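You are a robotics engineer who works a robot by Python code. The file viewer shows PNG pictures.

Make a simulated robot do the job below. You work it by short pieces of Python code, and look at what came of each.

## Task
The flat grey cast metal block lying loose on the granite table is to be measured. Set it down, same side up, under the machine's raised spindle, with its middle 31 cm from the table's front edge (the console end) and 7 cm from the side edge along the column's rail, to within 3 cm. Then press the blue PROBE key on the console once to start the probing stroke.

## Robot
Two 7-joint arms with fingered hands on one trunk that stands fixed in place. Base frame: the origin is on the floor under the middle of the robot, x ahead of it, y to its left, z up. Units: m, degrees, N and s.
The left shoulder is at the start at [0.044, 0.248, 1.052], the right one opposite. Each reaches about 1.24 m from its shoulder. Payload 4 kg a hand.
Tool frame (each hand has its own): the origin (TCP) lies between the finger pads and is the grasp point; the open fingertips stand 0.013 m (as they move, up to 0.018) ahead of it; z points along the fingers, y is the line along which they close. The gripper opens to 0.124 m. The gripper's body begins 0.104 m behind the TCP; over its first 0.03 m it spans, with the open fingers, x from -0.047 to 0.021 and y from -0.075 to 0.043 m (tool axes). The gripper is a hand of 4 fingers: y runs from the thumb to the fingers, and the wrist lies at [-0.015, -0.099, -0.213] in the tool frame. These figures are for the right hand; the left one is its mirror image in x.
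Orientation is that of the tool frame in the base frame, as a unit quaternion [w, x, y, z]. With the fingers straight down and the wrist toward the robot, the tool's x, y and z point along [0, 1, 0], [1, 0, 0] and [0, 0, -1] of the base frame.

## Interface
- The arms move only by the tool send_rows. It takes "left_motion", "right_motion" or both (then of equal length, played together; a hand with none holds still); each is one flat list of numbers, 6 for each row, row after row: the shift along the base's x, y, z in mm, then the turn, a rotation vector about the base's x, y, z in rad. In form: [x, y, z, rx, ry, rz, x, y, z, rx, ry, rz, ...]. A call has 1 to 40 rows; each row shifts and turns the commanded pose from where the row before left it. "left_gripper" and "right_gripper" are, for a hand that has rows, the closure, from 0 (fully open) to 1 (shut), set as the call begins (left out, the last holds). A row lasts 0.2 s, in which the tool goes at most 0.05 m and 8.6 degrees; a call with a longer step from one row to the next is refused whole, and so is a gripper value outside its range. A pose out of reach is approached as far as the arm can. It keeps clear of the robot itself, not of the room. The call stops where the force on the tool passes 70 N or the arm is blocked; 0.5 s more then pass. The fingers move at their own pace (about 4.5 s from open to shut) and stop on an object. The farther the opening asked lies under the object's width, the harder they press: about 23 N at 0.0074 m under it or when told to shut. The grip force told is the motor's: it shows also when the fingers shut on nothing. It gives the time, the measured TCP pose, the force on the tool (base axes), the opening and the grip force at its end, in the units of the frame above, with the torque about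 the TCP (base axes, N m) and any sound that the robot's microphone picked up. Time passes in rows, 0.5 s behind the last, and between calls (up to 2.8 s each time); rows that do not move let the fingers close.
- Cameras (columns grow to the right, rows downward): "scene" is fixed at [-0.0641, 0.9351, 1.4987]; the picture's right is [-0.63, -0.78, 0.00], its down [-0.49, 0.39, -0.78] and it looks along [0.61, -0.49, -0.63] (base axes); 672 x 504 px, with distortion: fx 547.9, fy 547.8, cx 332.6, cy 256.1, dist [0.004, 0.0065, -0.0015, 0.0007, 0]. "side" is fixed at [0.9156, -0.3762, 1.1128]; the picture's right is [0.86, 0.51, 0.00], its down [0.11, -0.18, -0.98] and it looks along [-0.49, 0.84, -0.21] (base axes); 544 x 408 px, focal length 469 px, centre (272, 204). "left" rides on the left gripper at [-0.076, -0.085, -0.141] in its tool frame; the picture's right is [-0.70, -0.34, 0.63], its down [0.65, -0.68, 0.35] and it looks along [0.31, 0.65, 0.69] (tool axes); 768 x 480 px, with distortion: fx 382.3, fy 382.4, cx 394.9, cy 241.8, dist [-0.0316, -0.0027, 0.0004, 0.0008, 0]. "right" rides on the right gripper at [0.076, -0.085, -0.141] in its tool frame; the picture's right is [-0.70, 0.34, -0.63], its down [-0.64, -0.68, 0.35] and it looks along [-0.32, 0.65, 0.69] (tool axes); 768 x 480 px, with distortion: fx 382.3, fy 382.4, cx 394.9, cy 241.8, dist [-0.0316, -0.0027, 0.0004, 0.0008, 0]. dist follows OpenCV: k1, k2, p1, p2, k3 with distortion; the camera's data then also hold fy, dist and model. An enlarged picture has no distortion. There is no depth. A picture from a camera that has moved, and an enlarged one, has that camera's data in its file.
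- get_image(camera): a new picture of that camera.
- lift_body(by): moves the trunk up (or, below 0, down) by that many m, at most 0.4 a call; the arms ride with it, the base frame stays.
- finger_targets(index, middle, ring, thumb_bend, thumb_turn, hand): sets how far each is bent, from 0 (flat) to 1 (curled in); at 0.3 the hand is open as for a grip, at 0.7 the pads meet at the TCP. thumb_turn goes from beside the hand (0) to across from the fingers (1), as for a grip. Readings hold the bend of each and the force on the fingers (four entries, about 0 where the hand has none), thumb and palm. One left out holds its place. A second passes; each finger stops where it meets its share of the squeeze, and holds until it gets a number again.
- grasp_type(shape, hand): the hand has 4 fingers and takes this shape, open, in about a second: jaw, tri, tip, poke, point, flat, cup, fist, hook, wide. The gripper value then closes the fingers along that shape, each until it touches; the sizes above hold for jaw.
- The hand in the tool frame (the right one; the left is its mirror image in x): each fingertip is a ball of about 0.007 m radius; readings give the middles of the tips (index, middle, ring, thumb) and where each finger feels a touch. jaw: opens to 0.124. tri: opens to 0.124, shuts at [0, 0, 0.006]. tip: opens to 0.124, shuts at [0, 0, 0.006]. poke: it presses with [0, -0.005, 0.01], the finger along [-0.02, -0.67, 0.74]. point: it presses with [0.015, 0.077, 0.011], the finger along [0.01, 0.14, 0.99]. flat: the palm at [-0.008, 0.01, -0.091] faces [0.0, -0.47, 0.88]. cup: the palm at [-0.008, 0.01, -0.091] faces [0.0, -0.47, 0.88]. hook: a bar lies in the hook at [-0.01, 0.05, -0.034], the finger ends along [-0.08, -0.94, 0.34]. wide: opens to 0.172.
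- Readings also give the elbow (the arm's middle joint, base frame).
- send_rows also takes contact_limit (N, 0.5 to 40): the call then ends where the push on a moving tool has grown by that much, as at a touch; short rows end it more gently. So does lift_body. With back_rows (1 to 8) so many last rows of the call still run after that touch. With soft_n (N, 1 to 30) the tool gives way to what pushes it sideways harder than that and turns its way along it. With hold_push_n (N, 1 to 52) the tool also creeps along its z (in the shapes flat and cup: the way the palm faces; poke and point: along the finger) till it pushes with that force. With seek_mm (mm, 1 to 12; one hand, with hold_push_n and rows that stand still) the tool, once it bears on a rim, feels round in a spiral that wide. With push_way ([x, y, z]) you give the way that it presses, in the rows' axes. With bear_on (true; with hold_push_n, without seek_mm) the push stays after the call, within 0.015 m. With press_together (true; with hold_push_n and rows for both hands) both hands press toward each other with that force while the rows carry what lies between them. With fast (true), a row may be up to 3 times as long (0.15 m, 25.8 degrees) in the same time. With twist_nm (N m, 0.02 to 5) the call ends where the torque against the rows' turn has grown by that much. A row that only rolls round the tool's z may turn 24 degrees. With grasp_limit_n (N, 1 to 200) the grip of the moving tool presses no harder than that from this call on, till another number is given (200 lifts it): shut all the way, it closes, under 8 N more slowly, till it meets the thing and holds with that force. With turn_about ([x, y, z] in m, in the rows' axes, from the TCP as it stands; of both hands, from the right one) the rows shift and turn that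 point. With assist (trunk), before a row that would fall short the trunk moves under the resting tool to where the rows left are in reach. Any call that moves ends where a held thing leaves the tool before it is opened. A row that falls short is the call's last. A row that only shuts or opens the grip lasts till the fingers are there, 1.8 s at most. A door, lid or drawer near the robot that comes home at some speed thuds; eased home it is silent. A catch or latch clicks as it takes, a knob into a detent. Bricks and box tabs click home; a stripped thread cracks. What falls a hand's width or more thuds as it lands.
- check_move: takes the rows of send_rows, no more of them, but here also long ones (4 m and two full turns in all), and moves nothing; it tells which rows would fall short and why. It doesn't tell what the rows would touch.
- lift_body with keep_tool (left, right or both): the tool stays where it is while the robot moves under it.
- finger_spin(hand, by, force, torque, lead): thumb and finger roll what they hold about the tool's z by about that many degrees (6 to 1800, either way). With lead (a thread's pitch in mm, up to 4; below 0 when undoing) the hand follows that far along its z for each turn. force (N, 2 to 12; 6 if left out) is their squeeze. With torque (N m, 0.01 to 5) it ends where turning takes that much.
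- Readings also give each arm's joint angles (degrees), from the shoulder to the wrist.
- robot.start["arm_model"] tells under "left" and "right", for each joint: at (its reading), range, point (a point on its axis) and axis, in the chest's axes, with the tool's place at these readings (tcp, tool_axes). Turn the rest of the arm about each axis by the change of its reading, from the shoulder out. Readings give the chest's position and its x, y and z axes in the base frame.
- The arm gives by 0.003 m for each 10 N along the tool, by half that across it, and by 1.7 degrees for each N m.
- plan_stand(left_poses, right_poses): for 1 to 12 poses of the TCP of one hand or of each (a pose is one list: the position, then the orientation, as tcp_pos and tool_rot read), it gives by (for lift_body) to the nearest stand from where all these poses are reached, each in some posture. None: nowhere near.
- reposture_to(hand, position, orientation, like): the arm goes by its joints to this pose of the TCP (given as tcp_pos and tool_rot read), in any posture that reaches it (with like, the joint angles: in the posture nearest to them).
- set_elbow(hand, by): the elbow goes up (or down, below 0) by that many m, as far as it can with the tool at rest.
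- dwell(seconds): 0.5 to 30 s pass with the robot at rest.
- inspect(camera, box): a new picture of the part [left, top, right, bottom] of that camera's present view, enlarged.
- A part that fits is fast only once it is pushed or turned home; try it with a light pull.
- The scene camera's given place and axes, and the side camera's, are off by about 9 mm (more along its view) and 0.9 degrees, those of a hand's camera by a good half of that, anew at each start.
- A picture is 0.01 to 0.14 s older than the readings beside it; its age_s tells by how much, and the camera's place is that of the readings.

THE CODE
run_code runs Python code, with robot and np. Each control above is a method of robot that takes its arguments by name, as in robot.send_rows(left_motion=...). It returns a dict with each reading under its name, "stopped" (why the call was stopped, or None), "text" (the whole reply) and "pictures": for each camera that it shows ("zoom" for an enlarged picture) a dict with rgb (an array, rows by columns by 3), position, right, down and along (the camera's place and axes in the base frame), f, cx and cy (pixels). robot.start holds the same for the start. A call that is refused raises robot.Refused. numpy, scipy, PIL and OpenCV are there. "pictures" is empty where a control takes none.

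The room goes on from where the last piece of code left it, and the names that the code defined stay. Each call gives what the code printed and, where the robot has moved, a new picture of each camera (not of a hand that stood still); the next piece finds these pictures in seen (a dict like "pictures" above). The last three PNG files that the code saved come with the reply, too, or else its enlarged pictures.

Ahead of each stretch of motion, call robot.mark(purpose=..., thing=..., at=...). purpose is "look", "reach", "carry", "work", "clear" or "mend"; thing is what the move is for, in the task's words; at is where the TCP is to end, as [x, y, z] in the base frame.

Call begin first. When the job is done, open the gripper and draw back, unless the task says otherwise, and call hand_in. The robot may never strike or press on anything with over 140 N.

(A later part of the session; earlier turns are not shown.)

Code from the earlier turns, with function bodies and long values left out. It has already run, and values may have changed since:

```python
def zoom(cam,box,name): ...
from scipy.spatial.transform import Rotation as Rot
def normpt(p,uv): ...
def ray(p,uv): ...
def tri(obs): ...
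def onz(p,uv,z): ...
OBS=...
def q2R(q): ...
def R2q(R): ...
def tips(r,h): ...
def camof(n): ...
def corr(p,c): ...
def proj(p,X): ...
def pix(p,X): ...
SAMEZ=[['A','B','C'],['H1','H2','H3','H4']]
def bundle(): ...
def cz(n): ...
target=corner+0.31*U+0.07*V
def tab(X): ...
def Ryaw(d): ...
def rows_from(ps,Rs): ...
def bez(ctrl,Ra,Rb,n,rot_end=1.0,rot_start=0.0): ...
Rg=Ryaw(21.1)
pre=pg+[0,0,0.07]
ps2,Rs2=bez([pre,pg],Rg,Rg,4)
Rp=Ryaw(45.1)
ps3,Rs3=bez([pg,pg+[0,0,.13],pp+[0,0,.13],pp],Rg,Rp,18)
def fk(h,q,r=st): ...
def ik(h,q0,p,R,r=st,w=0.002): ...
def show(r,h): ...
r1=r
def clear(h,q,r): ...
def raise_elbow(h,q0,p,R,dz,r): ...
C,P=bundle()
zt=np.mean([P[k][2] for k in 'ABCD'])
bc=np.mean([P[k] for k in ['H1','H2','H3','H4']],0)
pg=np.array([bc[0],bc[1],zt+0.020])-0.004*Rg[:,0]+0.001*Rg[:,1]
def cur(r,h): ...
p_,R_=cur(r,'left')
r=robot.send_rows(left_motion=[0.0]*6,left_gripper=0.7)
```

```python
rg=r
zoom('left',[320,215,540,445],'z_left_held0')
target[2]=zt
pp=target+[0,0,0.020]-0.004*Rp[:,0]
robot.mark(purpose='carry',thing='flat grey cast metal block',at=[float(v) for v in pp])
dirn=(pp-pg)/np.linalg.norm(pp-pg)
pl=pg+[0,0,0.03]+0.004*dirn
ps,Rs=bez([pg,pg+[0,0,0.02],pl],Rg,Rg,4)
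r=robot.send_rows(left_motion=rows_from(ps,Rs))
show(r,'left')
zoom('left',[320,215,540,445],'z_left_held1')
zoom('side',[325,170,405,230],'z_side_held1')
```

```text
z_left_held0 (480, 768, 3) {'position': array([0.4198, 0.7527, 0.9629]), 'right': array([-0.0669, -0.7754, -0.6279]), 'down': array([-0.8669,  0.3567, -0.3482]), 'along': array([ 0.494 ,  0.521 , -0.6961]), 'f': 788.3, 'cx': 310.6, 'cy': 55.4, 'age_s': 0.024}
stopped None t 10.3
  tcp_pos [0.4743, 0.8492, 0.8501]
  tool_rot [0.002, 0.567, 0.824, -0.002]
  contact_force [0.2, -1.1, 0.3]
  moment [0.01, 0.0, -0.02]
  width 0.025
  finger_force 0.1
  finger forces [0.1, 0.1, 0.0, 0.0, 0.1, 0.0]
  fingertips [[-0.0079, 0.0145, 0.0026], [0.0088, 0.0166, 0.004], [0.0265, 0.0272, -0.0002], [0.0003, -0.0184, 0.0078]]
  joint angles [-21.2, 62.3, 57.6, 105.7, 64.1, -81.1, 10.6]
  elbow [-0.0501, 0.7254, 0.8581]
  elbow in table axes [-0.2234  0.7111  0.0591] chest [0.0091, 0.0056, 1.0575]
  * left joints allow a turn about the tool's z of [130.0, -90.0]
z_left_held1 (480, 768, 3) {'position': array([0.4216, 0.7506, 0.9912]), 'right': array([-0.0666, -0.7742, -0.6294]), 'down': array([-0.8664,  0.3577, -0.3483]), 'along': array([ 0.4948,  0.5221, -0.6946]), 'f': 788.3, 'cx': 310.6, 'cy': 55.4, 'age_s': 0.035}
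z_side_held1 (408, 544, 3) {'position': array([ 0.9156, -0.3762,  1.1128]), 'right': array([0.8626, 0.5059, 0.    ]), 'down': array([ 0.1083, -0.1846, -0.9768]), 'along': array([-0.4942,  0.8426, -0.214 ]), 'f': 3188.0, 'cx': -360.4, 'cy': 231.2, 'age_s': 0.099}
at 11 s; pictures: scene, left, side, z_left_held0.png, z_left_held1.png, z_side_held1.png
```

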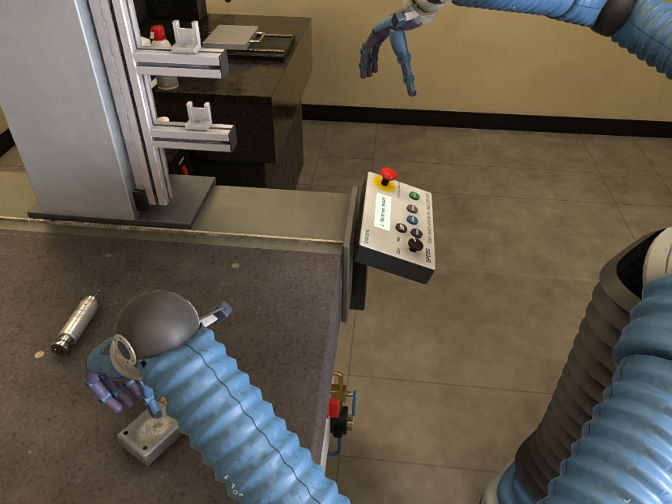

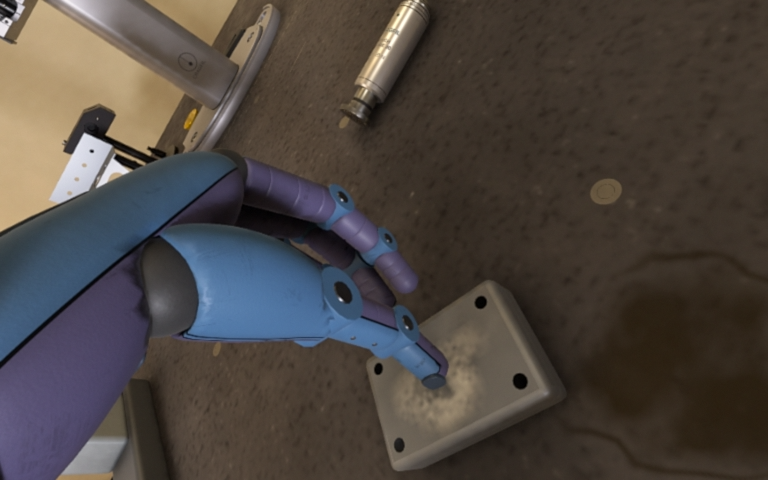

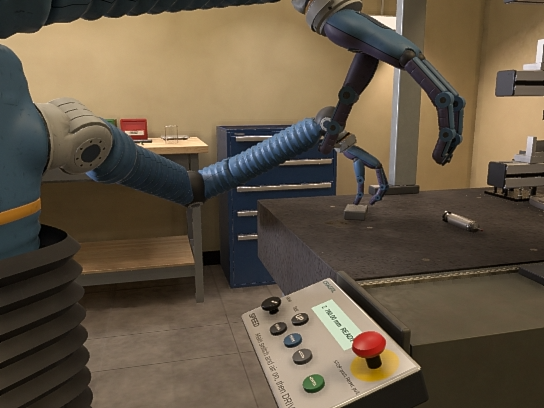

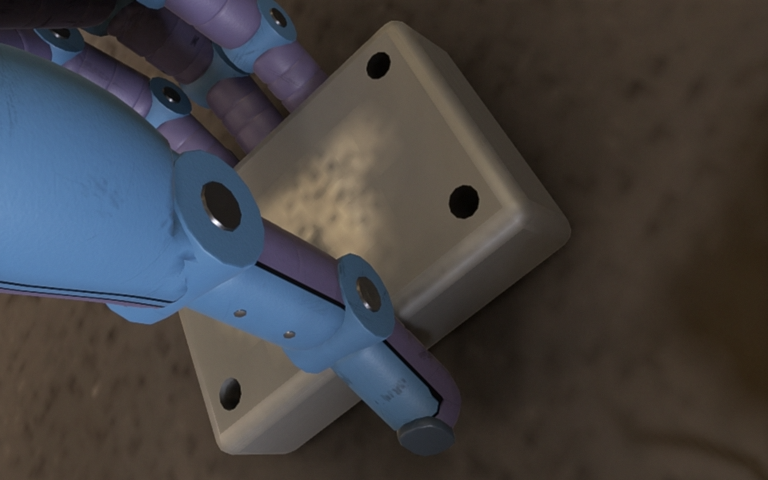

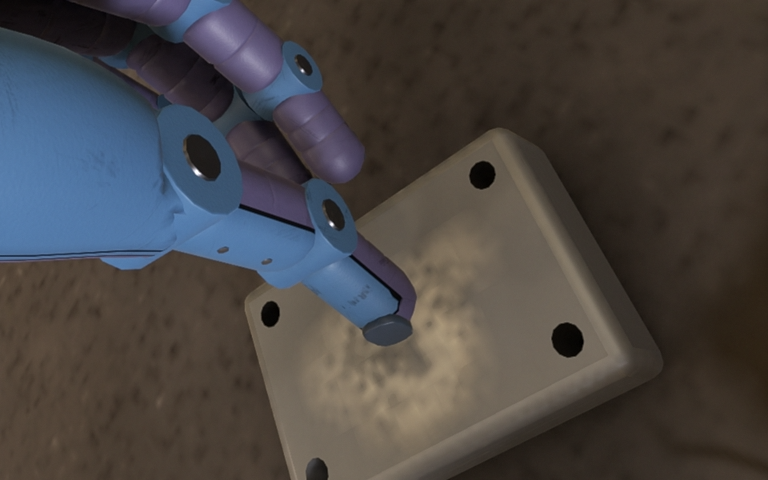

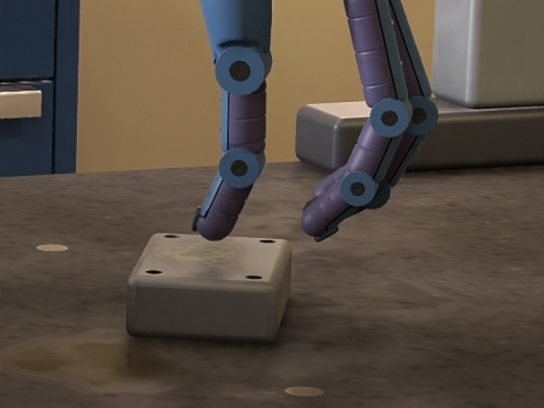

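```python
print(r['text'])
Hs=[onz(cz('z_left_held1'),uv,bc[2]) for uv in [(482,175),(567,340),(317,472),(270,313.5)]]
print(np.array(Hs))
for a,b in zip([(482,175),(567,340),(317,472),(270,313.5)],[(254,277),(153.5,272),(171,236.5),(267,241)]):
    print(tri([(cz('z_left_held1'),a),(cz('z_side_held1'),b)]))
zoom('side',[325,135,415,225],'z_side_hand2')
zoom('scene',[80,350,210,475],'z_scene_block2')
```

```text
time_s: 10.3
left_tcp_pos: [0.4743, 0.8492, 0.8501]
left_tool_rot: [0.002, 0.567, 0.824, -0.002]
left_contact_force: [0.2, -1.1, 0.3]
left_moment: [0.01, 0.0, -0.02]
left_width: 0.025
left_finger_force: 0.1
left_shape: jaw
left_bend: [0.66, 0.64, 0.57, 0.61, 1.0]
left_finger forces: [0.1, 0.1, 0.0, 0.0, 0.1, 0.0]
left_fingertips: [[-0.0079, 0.0145, 0.0026], [0.0088, 0.0166, 0.004], [0.0265, 0.0272, -0.0002], [0.0003, -0.0184, 0.0078]]
left_joint angles: [-21.2, 62.3, 57.6, 105.7, 64.1, -81.1, 10.6]
left_elbow: [-0.0501, 0.7254, 0.8581]
right_tcp_pos: [0.7431, 0.1498, 1.0608]
right_tool_rot: [0.0, 0.707, 0.708, -0.002]
right_contact_force: [0.6, -0.5, 0.8]
right_moment: [0.0, 0.01, -0.03]
right_width: 0.1238
right_finger_force: 0.0
right_shape: jaw
right_bend: [0.3, 0.3, 0.3, 0.3, 0.98]
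right_finger forces: [0.1, 0.1, 0.0, 0.0, 0.1, 0.0]
right_fingertips: [[0.0075, 0.0688, 0.0047], [-0.009, 0.069, 0.0052], [-0.0265, 0.07, 0.0004], [-0.0009, -0.0686, 0.0003]]
right_joint angles: [112.1, 13.0, -79.9, 93.1, -113.5, 95.0, -103.0]
right_elbow: [0.5467, -0.3287, 1.1708]
left joints allow a turn about the tool's z of: [130.0, -90.0]
trunk travel left (down, up): [-0.216, 0.261]
chest position: [0.0091, 0.0056, 1.0575]
chest axes: [[0.9859, -0.0007, -0.1673], [-0.0001, 1.0, -0.0048], [0.1673, 0.0048, 0.9859]]
[[0.4837 0.8232 0.8254]
 [0.4444 0.8115 0.8254]
 [0.4255 0.879  0.8254]
 [0.4644 0.8915 0.8254]]
(array([0.4824, 0.8223, 0.8259]), [0.0012, 0.0012])
(array([0.4436, 0.8111, 0.8255]), [0.0008, 0.0008])
(array([0.4247, 0.8781, 0.8256]), [0.001, 0.001])
(array([0.4632, 0.89  , 0.8258]), [0.0013, 0.0013])
z_side_hand2 (408, 544, 3) {'position': array([ 0.9156, -0.3762,  1.1128]), 'right': array([0.8626, 0.5059, 0.    ]), 'down': array([ 0.1083, -0.1846, -0.9768]), 'along': array([-0.4942,  0.8426, -0.214 ]), 'f': 2125.3, 'cx': -172.3, 'cy': 312.8, 'age_s': 0.099}
z_scene_block2 (506, 672, 3) {'position': array([-0.0641,  0.9351,  1.4987]), 'right': array([-0.627, -0.779,  0.   ]), 'down': array([-0.4894,  0.3939, -0.7781]), 'along': array([ 0.6061, -0.4878, -0.6282]), 'f': 2214.0, 'cx': 1094.3, 'cy': -380.1, 'age_s': 0.103}
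at 11 s; pictures: z_side_hand2.png, z_scene_block2.png
```

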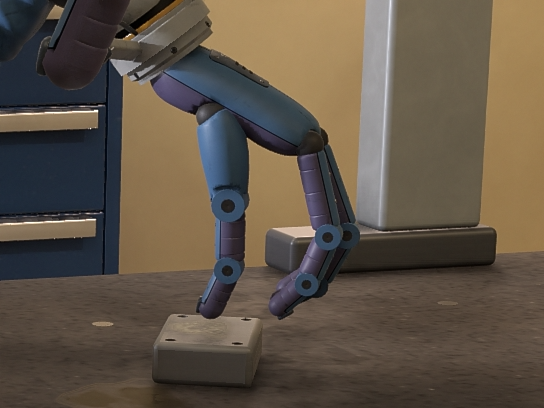

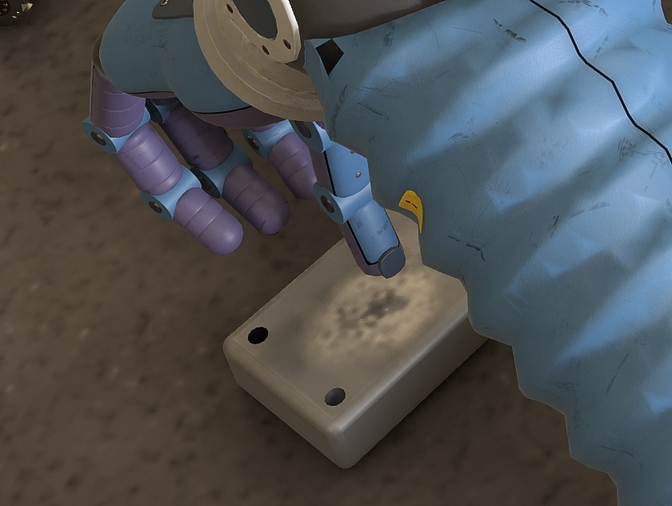

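```python
bc2=np.mean(Hs,0)+[-0.0005,-0.0005,0]
e=Hs[0]-Hs[1]+Hs[3]-Hs[2]; l=Hs[3]-Hs[0]+Hs[2]-Hs[1]
yaw2=(np.degrees(np.arctan2(e[1],e[0]))+2*(np.degrees(np.arctan2(l[1],l[0]))-90))/3; print(bc2,yaw2)
Rg2=Ryaw(yaw2)
est=np.array([bc2[0],bc2[1],zt+0.018])-0.043*Rg2[:,1]
robot.mark(purpose='mend',thing='flat grey cast metal block',at=[float(v) for v in est])
r=robot.finger_targets(hand='left',index=0.17,middle=0.17,ring=0.17,thumb_bend=0.77)
show(r,'left'); print(r['left_bend'])
zoom('side',[335,160,425,225],'z_side_hand3')
```

```text
[0.454  0.8508 0.8254] 16.196057151760332
stopped None t 11.9
  tcp_pos [0.4744, 0.8492, 0.8502]
  tool_rot [0.002, 0.567, 0.823, -0.002]
  contact_force [-0.1, 0.4, -0.2]
  moment [0.0, 0.02, 0.01]
  width 0.0542
  finger_force 0.1
  finger forces [0.0, 0.0, 0.0, 0.0, 0.0, 0.0]
  fingertips [[-0.009, 0.0782, 0.0023], [0.0094, 0.0781, 0.0053], [0.027, 0.0779, -0.0019], [-0.0054, 0.0095, 0.0049]]
  joint angles [-21.2, 62.3, 57.6, 105.7, 64.1, -81.1, 10.6]
  elbow [-0.0501, 0.7254, 0.8581]
  elbow in table axes [-0.2234  0.7111  0.0591] chest [0.0091, 0.0055, 1.0576]
  * left_mean force [0.13, -0.02, -0.04]
  * right_mean force [-0.02, 0.04, -0.11]
[0.25, 0.26, 0.26, 0.77, 1.0]
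z_side_hand3 (408, 544, 3) {'position': array([ 0.9156, -0.3762,  1.1128]), 'right': array([0.8626, 0.5059, 0.    ]), 'down': array([ 0.1083, -0.1846, -0.9768]), 'along': array([-0.4942,  0.8426, -0.214 ]), 'f': 2833.7, 'cx': -380.8, 'cy': 273.5, 'age_s': 0.111}
at 12 s; pictures: scene, left, side, z_side_hand3.png
```

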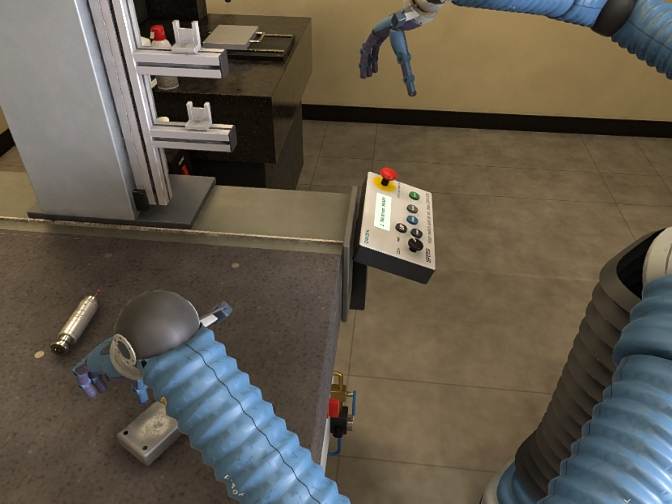

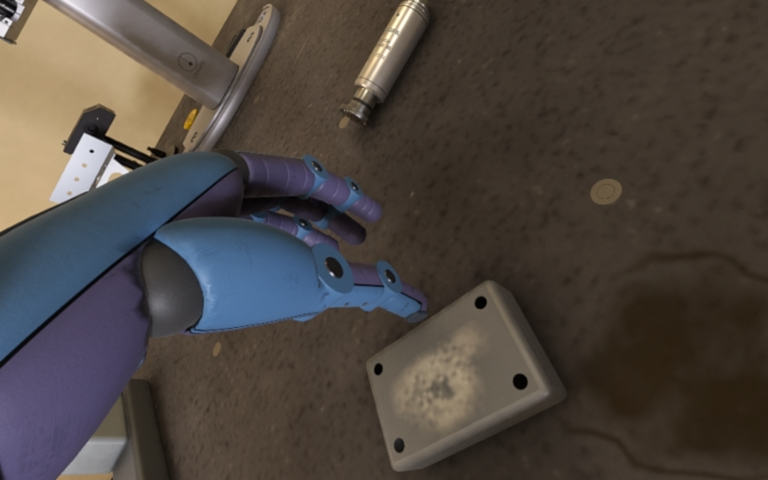

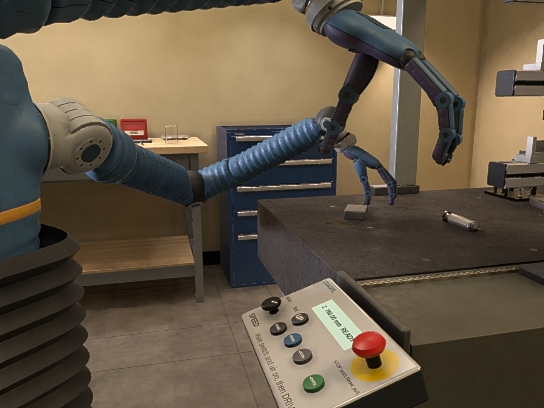

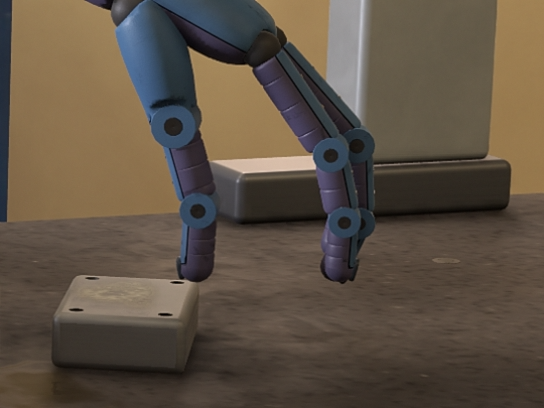

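```python
g=robot.get_image(camera='left'); print(g['text'])
zoom('side',[335,160,425,225],'z_side_hand3')
```

```text
taken
z_side_hand3 (408, 544, 3) {'position': array([ 0.9156, -0.3762,  1.1128]), 'right': array([0.8626, 0.5059, 0.    ]), 'down': array([ 0.1083, -0.1846, -0.9768]), 'along': array([-0.4942,  0.8426, -0.214 ]), 'f': 2833.7, 'cx': -380.8, 'cy': 273.5, 'age_s': 0.111}
at 12 s; pictures: z_side_hand3.png
```

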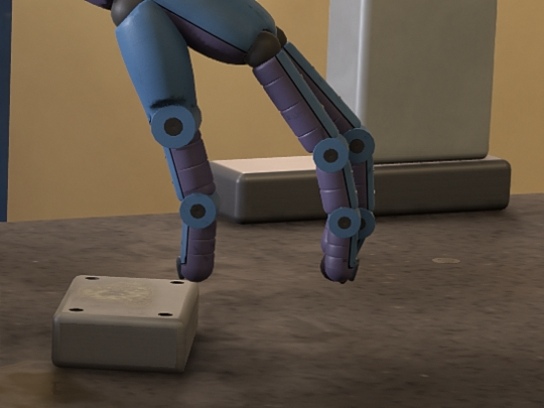

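```python
base=np.array([bc2[0],bc2[1],0])+0.002*Rg2[:,0]
pa=base-0.051*Rg2[:,1]+[0,0,zt+0.044]
pg2=base-0.048*Rg2[:,1]+[0,0,zt+0.015]
robot.mark(purpose='mend',thing='flat grey cast metal block',at=[float(v) for v in pg2])
ps,Rs=bez([pl,pa+[0,0,0.012],pa],Rg,Rg2,5)
r=robot.send_rows(left_motion=rows_from(ps,Rs))
show(r,'left'); print(r['left_bend'],pa)
T=(tips(r,'left')-bc2)@Rg2; print('tips about block',T)
if r['stopped'] is None and T[:3,1].min()>0.0395 and T[3,1]<-0.0395:
    ps,Rs=bez([pa,[pa[0],pa[1],pg2[2]+0.004],pg2],Rg2,Rg2,4)
    r=robot.send_rows(left_motion=rows_from(ps,Rs),contact_limit=6)
    show(r,'left'); print((tips(r,'left')-bc2)@Rg2)
zoom('side',[320,175,400,235],'z_side_hand4')
```

```text
stopped None t 13.4
  tcp_pos [0.4022, 0.8387, 0.8454]
  tool_rot [-0.001, 0.602, 0.799, 0.002]
  contact_force [0.5, -0.1, 1.2]
  moment [0.02, 0.02, 0.01]
  width 0.0574
  finger_force 0.1
  finger forces [0.1, 0.2, 0.0, 0.1, 0.1, 0.1]
  fingertips [[-0.0104, 0.0928, -0.0047], [0.0108, 0.0976, 0.0029], [0.0276, 0.0927, -0.0063], [-0.0061, 0.0218, 0.0031]]
  joint angles [-24.2, 55.0, 65.6, 111.2, 66.8, -85.3, 2.2]
  elbow [-0.0936, 0.691, 0.818]
  elbow in table axes [-0.2784  0.7176  0.019 ] chest [0.0086, 0.0041, 1.0568]
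  * left joints allow a turn about the tool's z of [130.0, -100.0]
[0.17, 0.17, 0.17, 0.9, 1.0] [0.4045 0.8385 0.8436]
tips about block [[-0.0079  0.0396 -0.0249]
 [ 0.0133  0.0445 -0.0174]
 [ 0.0301  0.0396 -0.0266]
 [-0.0033 -0.0313 -0.0169]]
z_side_hand4 (408, 544, 3) {'position': array([ 0.9156, -0.3762,  1.1128]), 'right': array([0.8626, 0.5059, 0.    ]), 'down': array([ 0.1083, -0.1846, -0.9768]), 'along': array([-0.4942,  0.8426, -0.214 ]), 'f': 3188.0, 'cx': -326.4, 'cy': 197.2, 'age_s': 0.056}
at 13 s; pictures: scene, left, side, z_side_hand4.png
```

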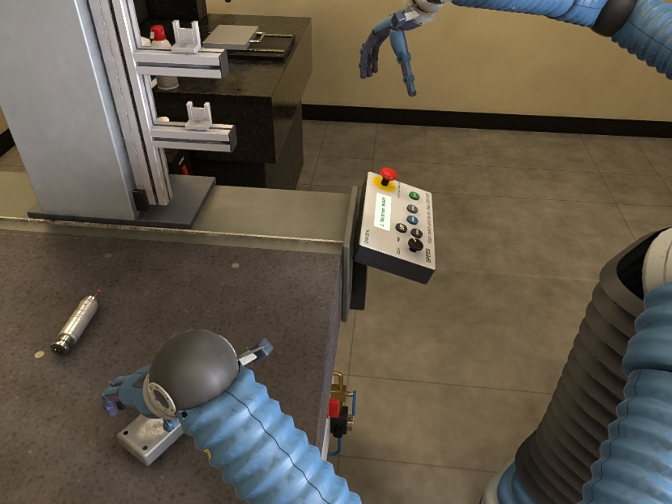

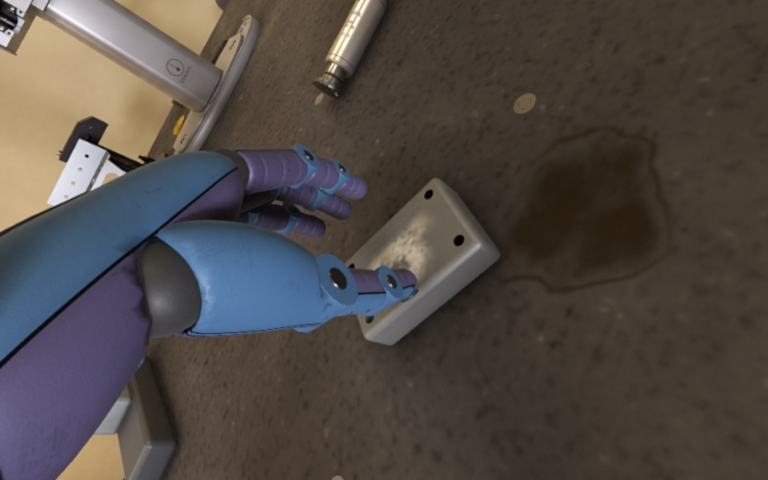

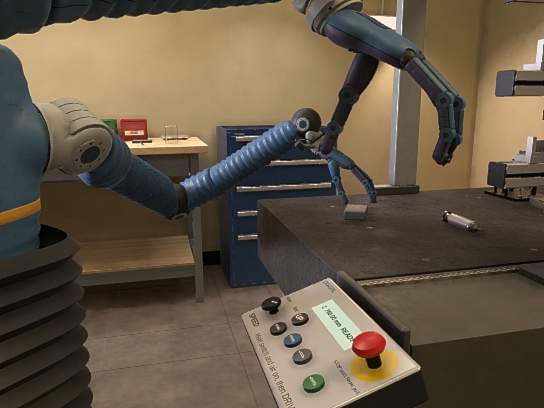

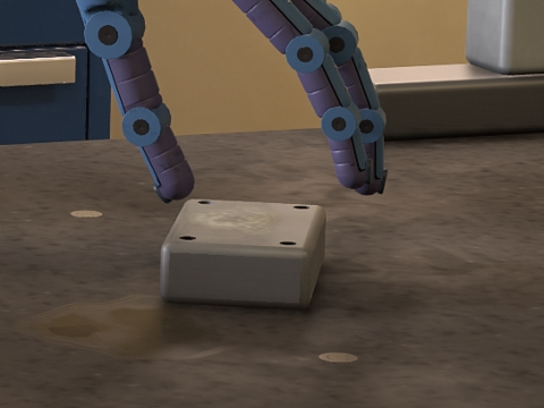

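```python
r=robot.finger_targets(hand='left',thumb_bend=0.70)
show(r,'left'); print(r['left_bend'])
zoom('side',[320,175,400,235],'z_side_hand5')
```

```text
stopped None t 14.8
  tcp_pos [0.4022, 0.8387, 0.8454]
  tool_rot [-0.002, 0.602, 0.799, 0.001]
  contact_force [0.0, 0.4, 0.2]
  moment [0.0, 0.0, 0.01]
  width 0.0701
  finger_force 0.1
  finger forces [0.0, 0.1, 0.0, 0.1, 0.0, 0.0]
  fingertips [[-0.0104, 0.0928, -0.0047], [0.0108, 0.0976, 0.0029], [0.0276, 0.0927, -0.0063], [-0.0043, 0.008, 0.0075]]
  joint angles [-24.2, 55.0, 65.6, 111.1, 66.8, -85.3, 2.2]
  elbow [-0.0895, 0.6916, 0.8148]
  elbow in table axes [-0.2751  0.7151  0.0158] chest [0.0086, 0.0041, 1.0568]
  * left_mean force [-0.09, -0.12, 0.12]
  * right_mean force [-0.07, 0.1, 0.13]
[0.17, 0.17, 0.17, 0.07, 1.0]
z_side_hand5 (408, 544, 3) {'position': array([ 0.9156, -0.3762,  1.1128]), 'right': array([0.8626, 0.5059, 0.    ]), 'down': array([ 0.1083, -0.1846, -0.9768]), 'along': array([-0.4942,  0.8426, -0.214 ]), 'f': 3188.0, 'cx': -326.4, 'cy': 197.2, 'age_s': 0.068}
at 15 s; pictures: scene, left, side, z_side_hand5.png
```

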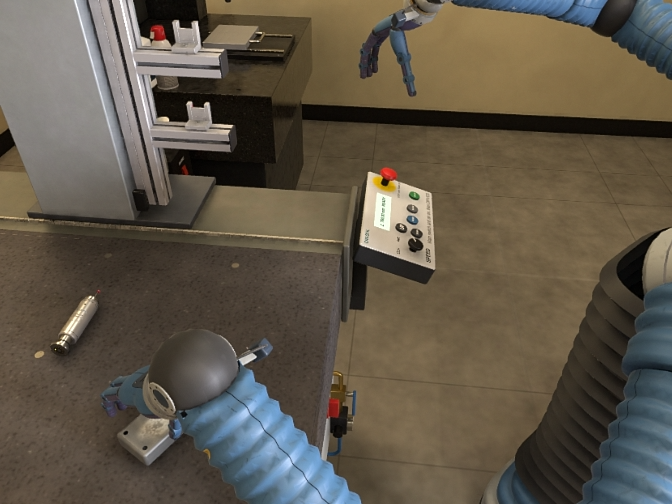

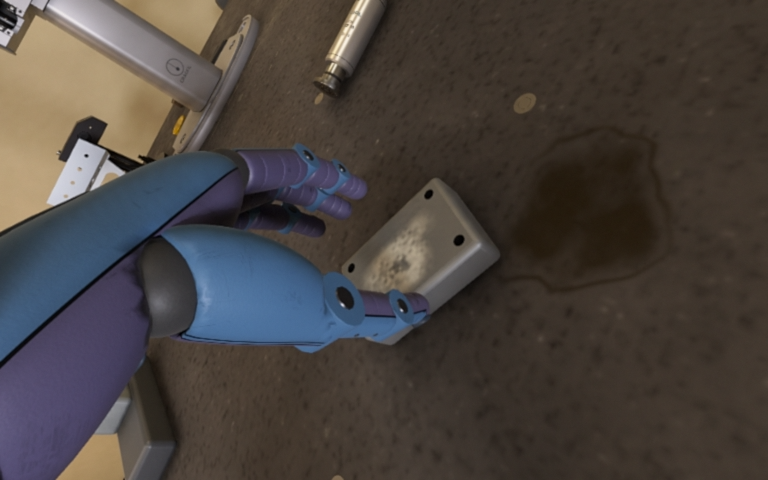

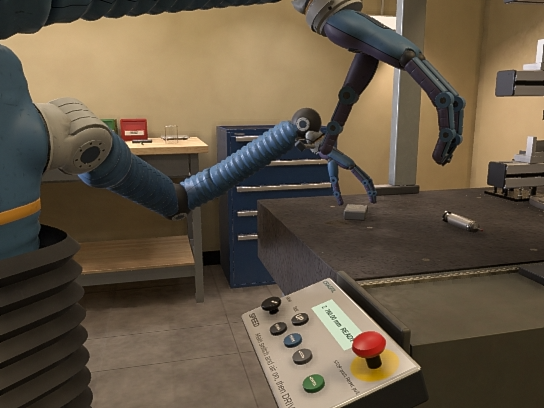

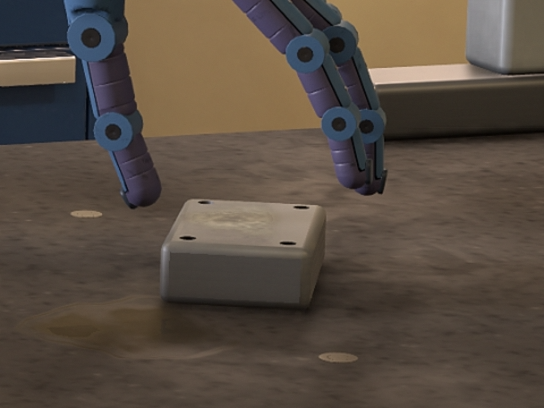

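```python
p_,R_=cur(r,'left')
# lean 2.5 deg, fingers' side down
Rg3=Rg2@Rot.from_euler('x',2.5,degrees=True).as_matrix()
print('tool y',Rg3[:,1])
assert Rg3[2,1]<0
pg2=base-0.048*Rg2[:,1]+[0,0,zt+0.0185]
ps,Rs=bez([p_,pg2+[0,0,0.018],pg2],R_,Rg3,4)
r=robot.send_rows(left_motion=rows_from(ps,Rs),contact_limit=6)
show(r,'left'); print(r['left_bend'],pg2); print((tips(r,'left')-bc2)@Rg2)
zoom('side',[320,180,400,240],'z_side_hand6')
```

```text
tool y [ 0.9594  0.2787 -0.0436]
stopped None t 16.4
  tcp_pos [0.4085, 0.8389, 0.8159]
  tool_rot [-0.012, 0.602, 0.799, -0.018]
  contact_force [-2.0, -0.8, 0.6]
  moment [-0.04, -0.04, -0.01]
  width 0.0654
  finger_force 0.9
  finger forces [0.1, 0.0, 0.0, 0.1, 1.6, 0.0]
  fingertips [[-0.0104, 0.0928, -0.0047], [0.0108, 0.0976, 0.0029], [0.0276, 0.0927, -0.0063], [-0.0055, 0.0125, 0.006]]
  joint angles [-24.4, 55.2, 62.6, 109.7, 66.2, -84.5, 2.4]
  elbow [-0.0895, 0.693, 0.8169]
  elbow in table axes [-0.2741  0.7161  0.0179] chest [0.0085, 0.0039, 1.0568]
  * left_touch [None, None, None, [-0.006, 0.0207, 0.0058]]
  * left joints allow a turn about the tool's z of [130.0, -100.0]
[0.17, 0.17, 0.17, 0.85, 1.0] [0.4074 0.8393 0.8181]
[[-0.0094  0.0459  0.0088]
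 [ 0.0117  0.0504  0.0166]
 [ 0.0286  0.046   0.0073]
 [-0.0043 -0.0348  0.016 ]]
z_side_hand6 (408, 544, 3) {'position': array([ 0.9156, -0.3762,  1.1128]), 'right': array([0.8626, 0.5059, 0.    ]), 'down': array([ 0.1083, -0.1846, -0.9768]), 'along': array([-0.4942,  0.8426, -0.214 ]), 'f': 3188.0, 'cx': -326.4, 'cy': 163.2, 'age_s': 0.065}
at 16 s; pictures: scene, left, side, z_side_hand6.png
```

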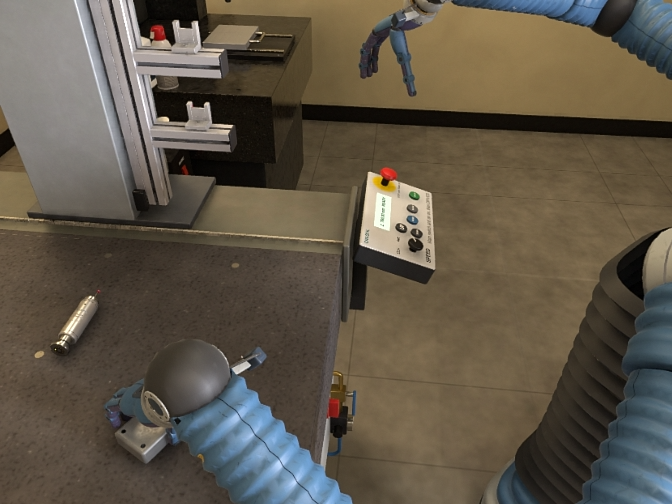

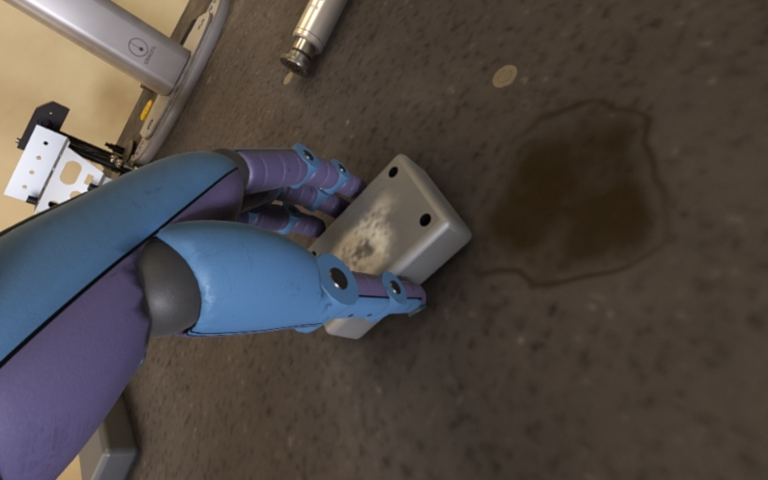

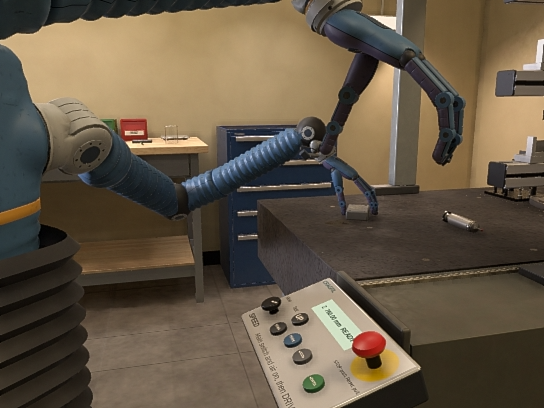

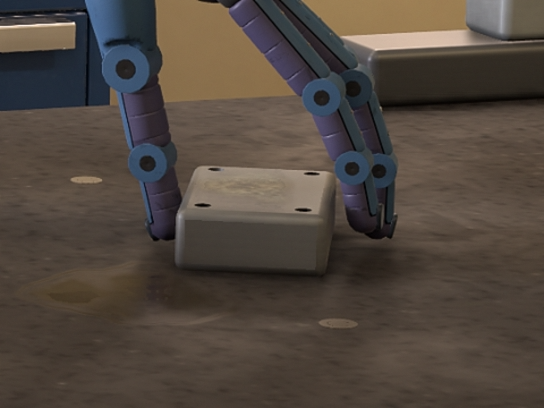

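```python
r=robot.finger_targets(hand='left',index=0.36,middle=0.36,ring=0.36)
show(r,'left'); print(r['left_bend']); print((tips(r,'left')-bc2)@Rg2)
zoom('side',[320,180,400,240],'z_side_hand7')
zoom('left',[280,130,500,350],'z_left_held2')
```

```text
stopped None t 17.5
  tcp_pos [0.4102, 0.8394, 0.8199]
  tool_rot [-0.01, 0.601, 0.799, -0.015]
  contact_force [2.8, 1.1, 4.6]
  moment [0.01, -0.11, 0.05]
  width 0.0554
  finger_force 13.6
  finger forces [5.3, 5.4, 4.9, 0.0, 11.4, 0.1]
  fingertips [[-0.0089, 0.0715, 0.0029], [0.0088, 0.071, 0.0084], [0.0261, 0.0701, 0.0022], [-0.0064, 0.0015, 0.0085]]
  joint angles [-24.3, 55.2, 62.7, 109.7, 66.2, -84.3, 2.4]
  elbow [-0.0895, 0.693, 0.8169]
  elbow in table axes [-0.2741  0.7161  0.0179] chest [0.0087, 0.0037, 1.0569]
  * left_mean force [1.48, 0.19, 2.32]
  * left_touch [[-0.011, 0.0659, 0.0031], [0.0088, 0.0691, 0.0126], [0.0264, 0.0653, 0.0033], [-0.0058, 0.0054, 0.0096]]
  * right_mean force [0.09, -0.28, 0.27]
[0.29, 0.29, 0.3, 0.81, 1.0]
[[-0.0078  0.0261  0.0109]
 [ 0.0099  0.0254  0.0164]
 [ 0.0272  0.0248  0.0103]
 [-0.0052 -0.0441  0.014 ]]
z_side_hand7 (408, 544, 3) {'position': array([ 0.9156, -0.3762,  1.1128]), 'right': array([0.8626, 0.5059, 0.    ]), 'down': array([ 0.1083, -0.1846, -0.9768]), 'along': array([-0.4942,  0.8426, -0.214 ]), 'f': 3188.0, 'cx': -326.4, 'cy': 163.2, 'age_s': 0.075}
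z_left_held2 (480, 768, 3) {'position': array([0.3534, 0.7457, 0.963 ]), 'right': array([-0.1509, -0.7699, -0.6201]), 'down': array([-0.8441,  0.4267, -0.3245]), 'along': array([ 0.5144,  0.4745, -0.7142]), 'f': 829.0, 'cx': 394.9, 'cy': 244.1, 'age_s': 0.045}
at 18 s; pictures: scene, left, side, z_side_hand7.png, z_left_held2.png
```

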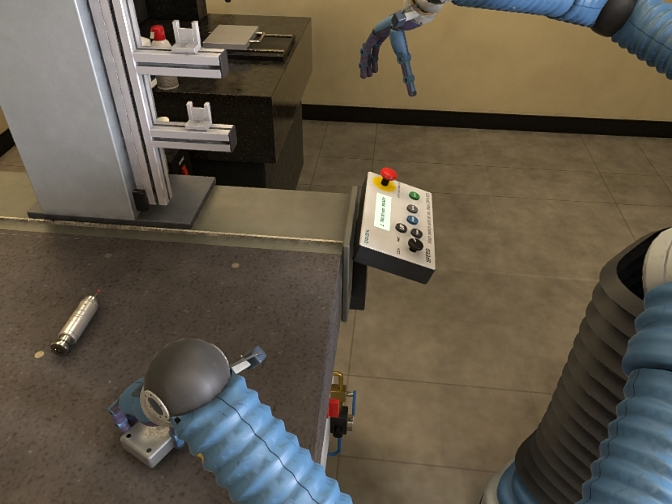

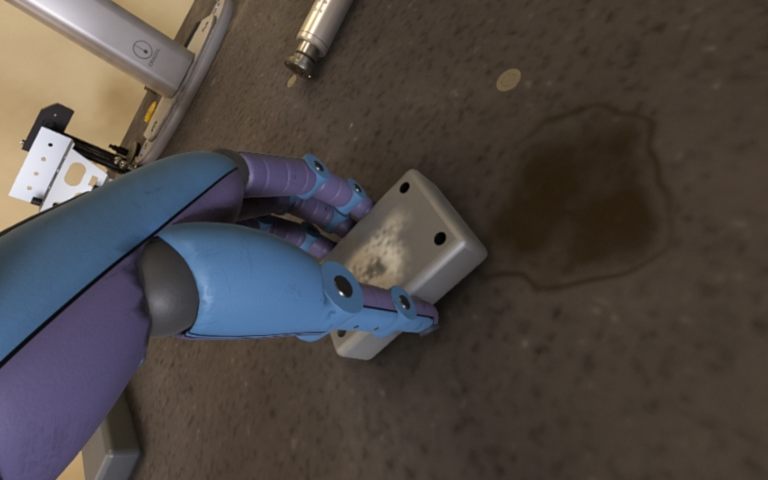

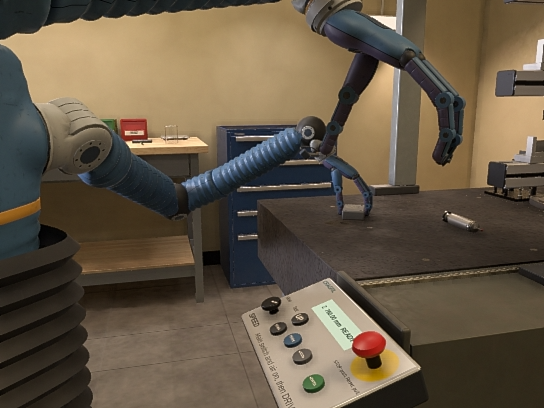

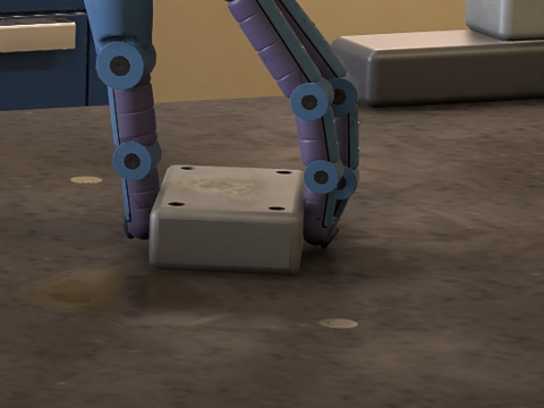

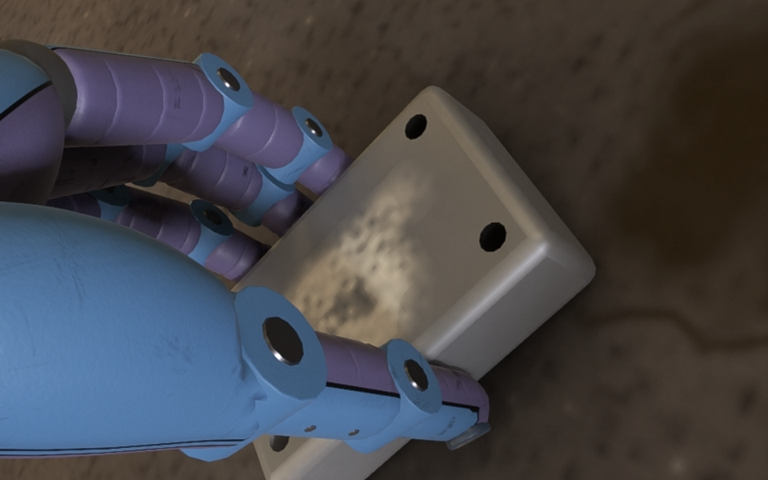

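```python
rg=r
pp=target+[0,0,0.019]+0.002*Rp[:,0]-0.036*Rp[:,1]
robot.mark(purpose='carry',thing='flat grey cast metal block',at=[float(v) for v in pp])
p_,R_=cur(r,'left')
ps,Rs=bez([p_,p_+[0,0,0.015],p_+[0,0,0.022]+0.002*dirn],R_,R_,4)
r=robot.send_rows(left_motion=rows_from(ps,Rs))
show(r,'left'); print(r['left_bend'])
zoom('side',[320,175,400,235],'z_side_hand8')
zoom('left',[280,130,500,350],'z_left_held3')
```

```text
stopped None t 18.8
  tcp_pos [0.4105, 0.8371, 0.8387]
  tool_rot [-0.013, 0.602, 0.799, -0.019]
  contact_force [0.5, 0.0, -3.0]
  moment [0.01, 0.09, 0.0]
  width 0.0557
  finger_force 12.2
  finger forces [4.6, 3.5, 3.9, 0.0, 12.1, 0.1]
  fingertips [[-0.0108, 0.0678, 0.0038], [0.008, 0.0682, 0.0097], [0.0253, 0.067, 0.0023], [-0.0052, -0.0026, 0.0087]]
  joint angles [-24.5, 56.8, 63.9, 109.7, 67.2, -86.0, 3.3]
  elbow [-0.0887, 0.6994, 0.8324]
  elbow in table axes [-0.269   0.7201  0.0334] chest [0.0084, 0.0055, 1.0565]
  * left_touch [[-0.0104, 0.0628, 0.0055], [0.0077, 0.0627, 0.0092], [0.0252, 0.0619, 0.0032], [-0.0047, 0.0035, 0.0026]]
  * left joints allow a turn about the tool's z of [120.0, -100.0]
[0.31, 0.3, 0.32, 0.81, 1.0]
z_side_hand8 (408, 544, 3) {'position': array([ 0.9156, -0.3762,  1.1128]), 'right': array([0.8626, 0.5059, 0.    ]), 'down': array([ 0.1083, -0.1846, -0.9768]), 'along': array([-0.4942,  0.8426, -0.214 ]), 'f': 3188.0, 'cx': -326.4, 'cy': 197.2, 'age_s': 0.104}
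z_left_held3 (480, 768, 3) {'position': array([0.3565, 0.7436, 0.9848]), 'right': array([-0.1579, -0.7717, -0.6161]), 'down': array([-0.8481,  0.4254, -0.3155]), 'along': array([ 0.5056,  0.4727, -0.7217]), 'f': 829.0, 'cx': 394.9, 'cy': 244.1, 'age_s': 0.04}
at 19 s; pictures: scene, left, side, z_side_hand8.png, z_left_held3.png
```

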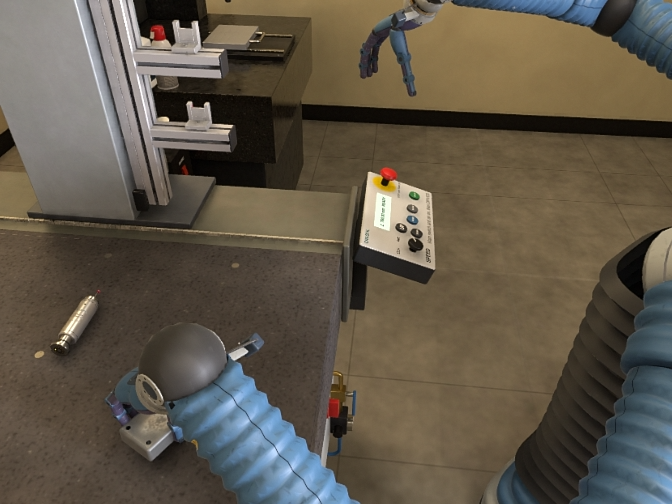

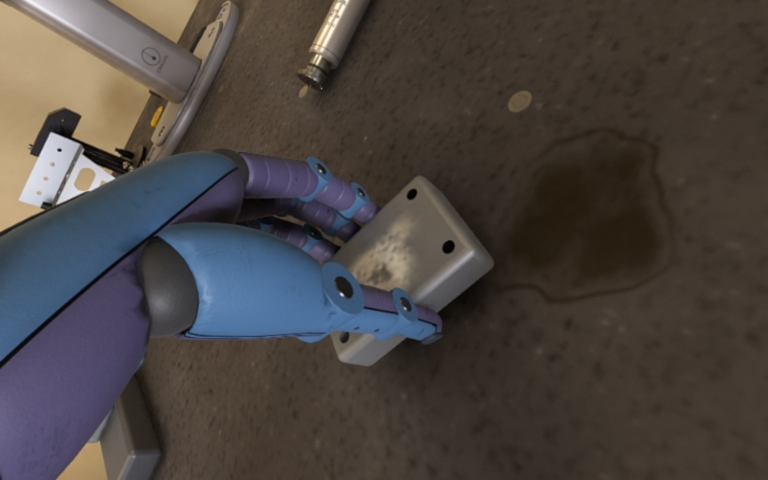

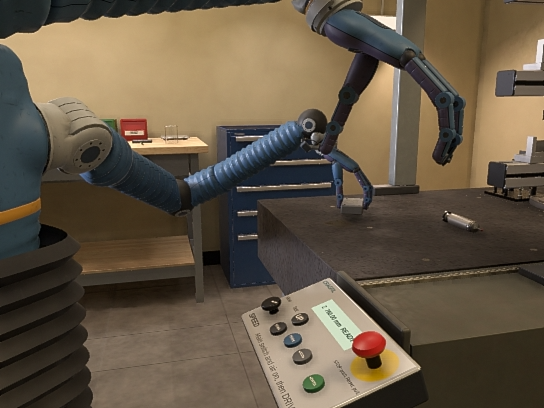

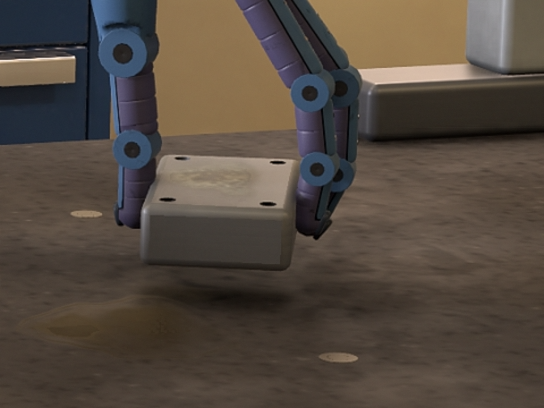

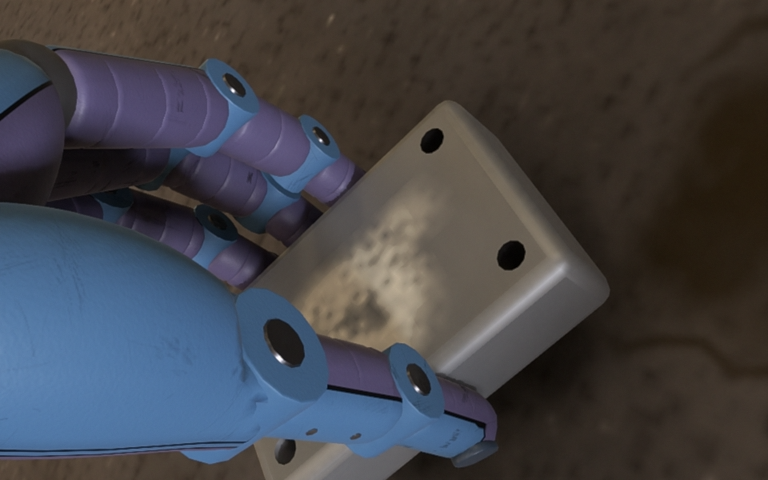

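```python
Hh=[]
for a,b in zip([(431.5,140.5),(511,255),(285,451)],[(267.5,204),(167.5,199.5),(181,158)]):
    X,er=tri([(cz('z_left_held3'),a),(cz('z_side_hand8'),b)]); Hh.append(X); print(X,er)
p_,R_=cur(r,'left')
top=(Hh[0]+Hh[2])/2; e=Hh[0]-Hh[1]; l=Hh[2]-Hh[1]; n=np.cross(e,l); n/=np.linalg.norm(n)
yb=np.degrees(np.arctan2(l[1],l[0]))-90
print('top',top,'in tool',R_.T@(top-p_),'normal',n,'yaw',yb)
Rz=Rot.from_euler('z',45.1-yb,degrees=True).as_matrix()
Rp2=Rz@R_@Rot.from_euler('x',-1.0,degrees=True).as_matrix()
top_t=R_.T@(top-p_)
pp=target+[0,0,0.026]-Rp2@top_t
ph=pp+[0,0,0.012]
ps,Rs=bez([p_,p_+[0,0,0.04]+0.03*dirn,ph+[0,0,0.05]-0.01*dirn,ph],R_,Rp2,18)
rowsC=rows_from(ps,Rs)
print(pp,robot.check_move(left_motion=rowsC)['text'])
q=np.array(r['left_joint angles'])
for a,b in zip(ps,Rs):
    q,er=ik('left',q,a,b,r); print(tab(a+b@top_t),q.round(0),tab(fk('left',q,r)[2][3]),round(clear('left',q,r),3))
```

```text
[0.4742 0.8172 0.8417] [0.0004, 0.0004]
[0.4361 0.8052 0.8416] [0.0001, 0.0001]
[0.4145 0.8725 0.8447] [0.0001, 0.0001]
top [0.4443 0.8449 0.8432] in tool [-0.0019  0.0344 -0.0061] normal [ 0.0097 -0.0425  0.9991] yaw 17.784296206257665
[0.7541 0.6288 0.8205] every row is in reach
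left fingertips at the last pose, as now bent (base frame): [[0.81, 0.669, 0.827], [0.798, 0.682, 0.821], [0.785, 0.694, 0.828], [0.755, 0.624, 0.824]]
[0.2101 0.4449 0.0442] [-24.  57.  63. 109.  67. -85.   3.] [-0.2644  0.7202  0.0308] 0.163
[0.2107 0.4425 0.0469] [-24.  57.  63. 109.  67. -85.   4.] [-0.2623  0.7199  0.0326] 0.164
[0.213  0.4341 0.0524] [-24.  58.  62. 109.  67. -86.   6.] [-0.2559  0.7189  0.0375] 0.167
[0.2169 0.4196 0.058 ] [-24.  60.  61. 110.  66. -85.   8.] [-0.2462  0.717   0.0452] 0.169
[0.2222 0.3998 0.063 ] [-23.  61.  59. 110.  65. -85.  12.] [-0.2334  0.7143  0.0559] 0.171
[0.2287 0.3759 0.0672] [-22.  64.  56. 110.  64. -84.  17.] [-0.2181  0.7107  0.0701] 0.174
[0.2361 0.3486 0.0706] [-22.  67.  53. 110.  63. -83.  22.] [-0.2003  0.706   0.0886] 0.179
[0.2441 0.3188 0.073 ] [-21.  70.  50. 110.  62. -81.  28.] [-0.1805  0.6999  0.1125] 0.186
[0.2526 0.2874 0.0746] [-21.  75.  46. 110.  62. -79.  35.] [-0.1592  0.6919  0.143 ] 0.198
[0.2612 0.2552 0.0751] [-21.  80.  42. 109.  62. -77.  42.] [-0.1371  0.6807  0.1811] 0.218
[0.2698 0.223  0.0747] [-23.  86.  39. 108.  63. -74.  49.] [-0.1153  0.6646  0.2251] 0.245
[0.2781 0.1916 0.0733] [-25.  92.  37. 106.  64. -71.  56.] [-0.0948  0.6421  0.2691] 0.275
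[0.286  0.1619 0.0709] [-28.  98.  36. 105.  65. -68.  62.] [-0.0767  0.6148  0.3066] 0.282
[0.2931 0.1348 0.0673] [-32. 103.  36. 103.  66. -66.  68.] [-0.0615  0.5858  0.3349] 0.278
[0.2993 0.111  0.0626] [-34. 107.  36. 101.  66. -65.  72.] [-0.0492  0.5583  0.3547] 0.274
[0.3044 0.0916 0.0566] [-37. 110.  37. 100.  67. -64.  75.] [-0.0397  0.5346  0.3675] 0.268
[0.308  0.0779 0.0494] [-39. 112.  37.  99.  67. -63.  77.] [-0.0331  0.5167  0.3744] 0.26
[0.3097 0.0711 0.042 ] [-40. 113.  37.  98.  67. -63.  79.] [-0.0294  0.5069  0.3766] 0.253
[0.31   0.07   0.0386] [-40. 113.  37.  98.  67. -63.  80.] [-0.0284  0.5046  0.3765] 0.249
at 19 s; pictures: scene, side
```

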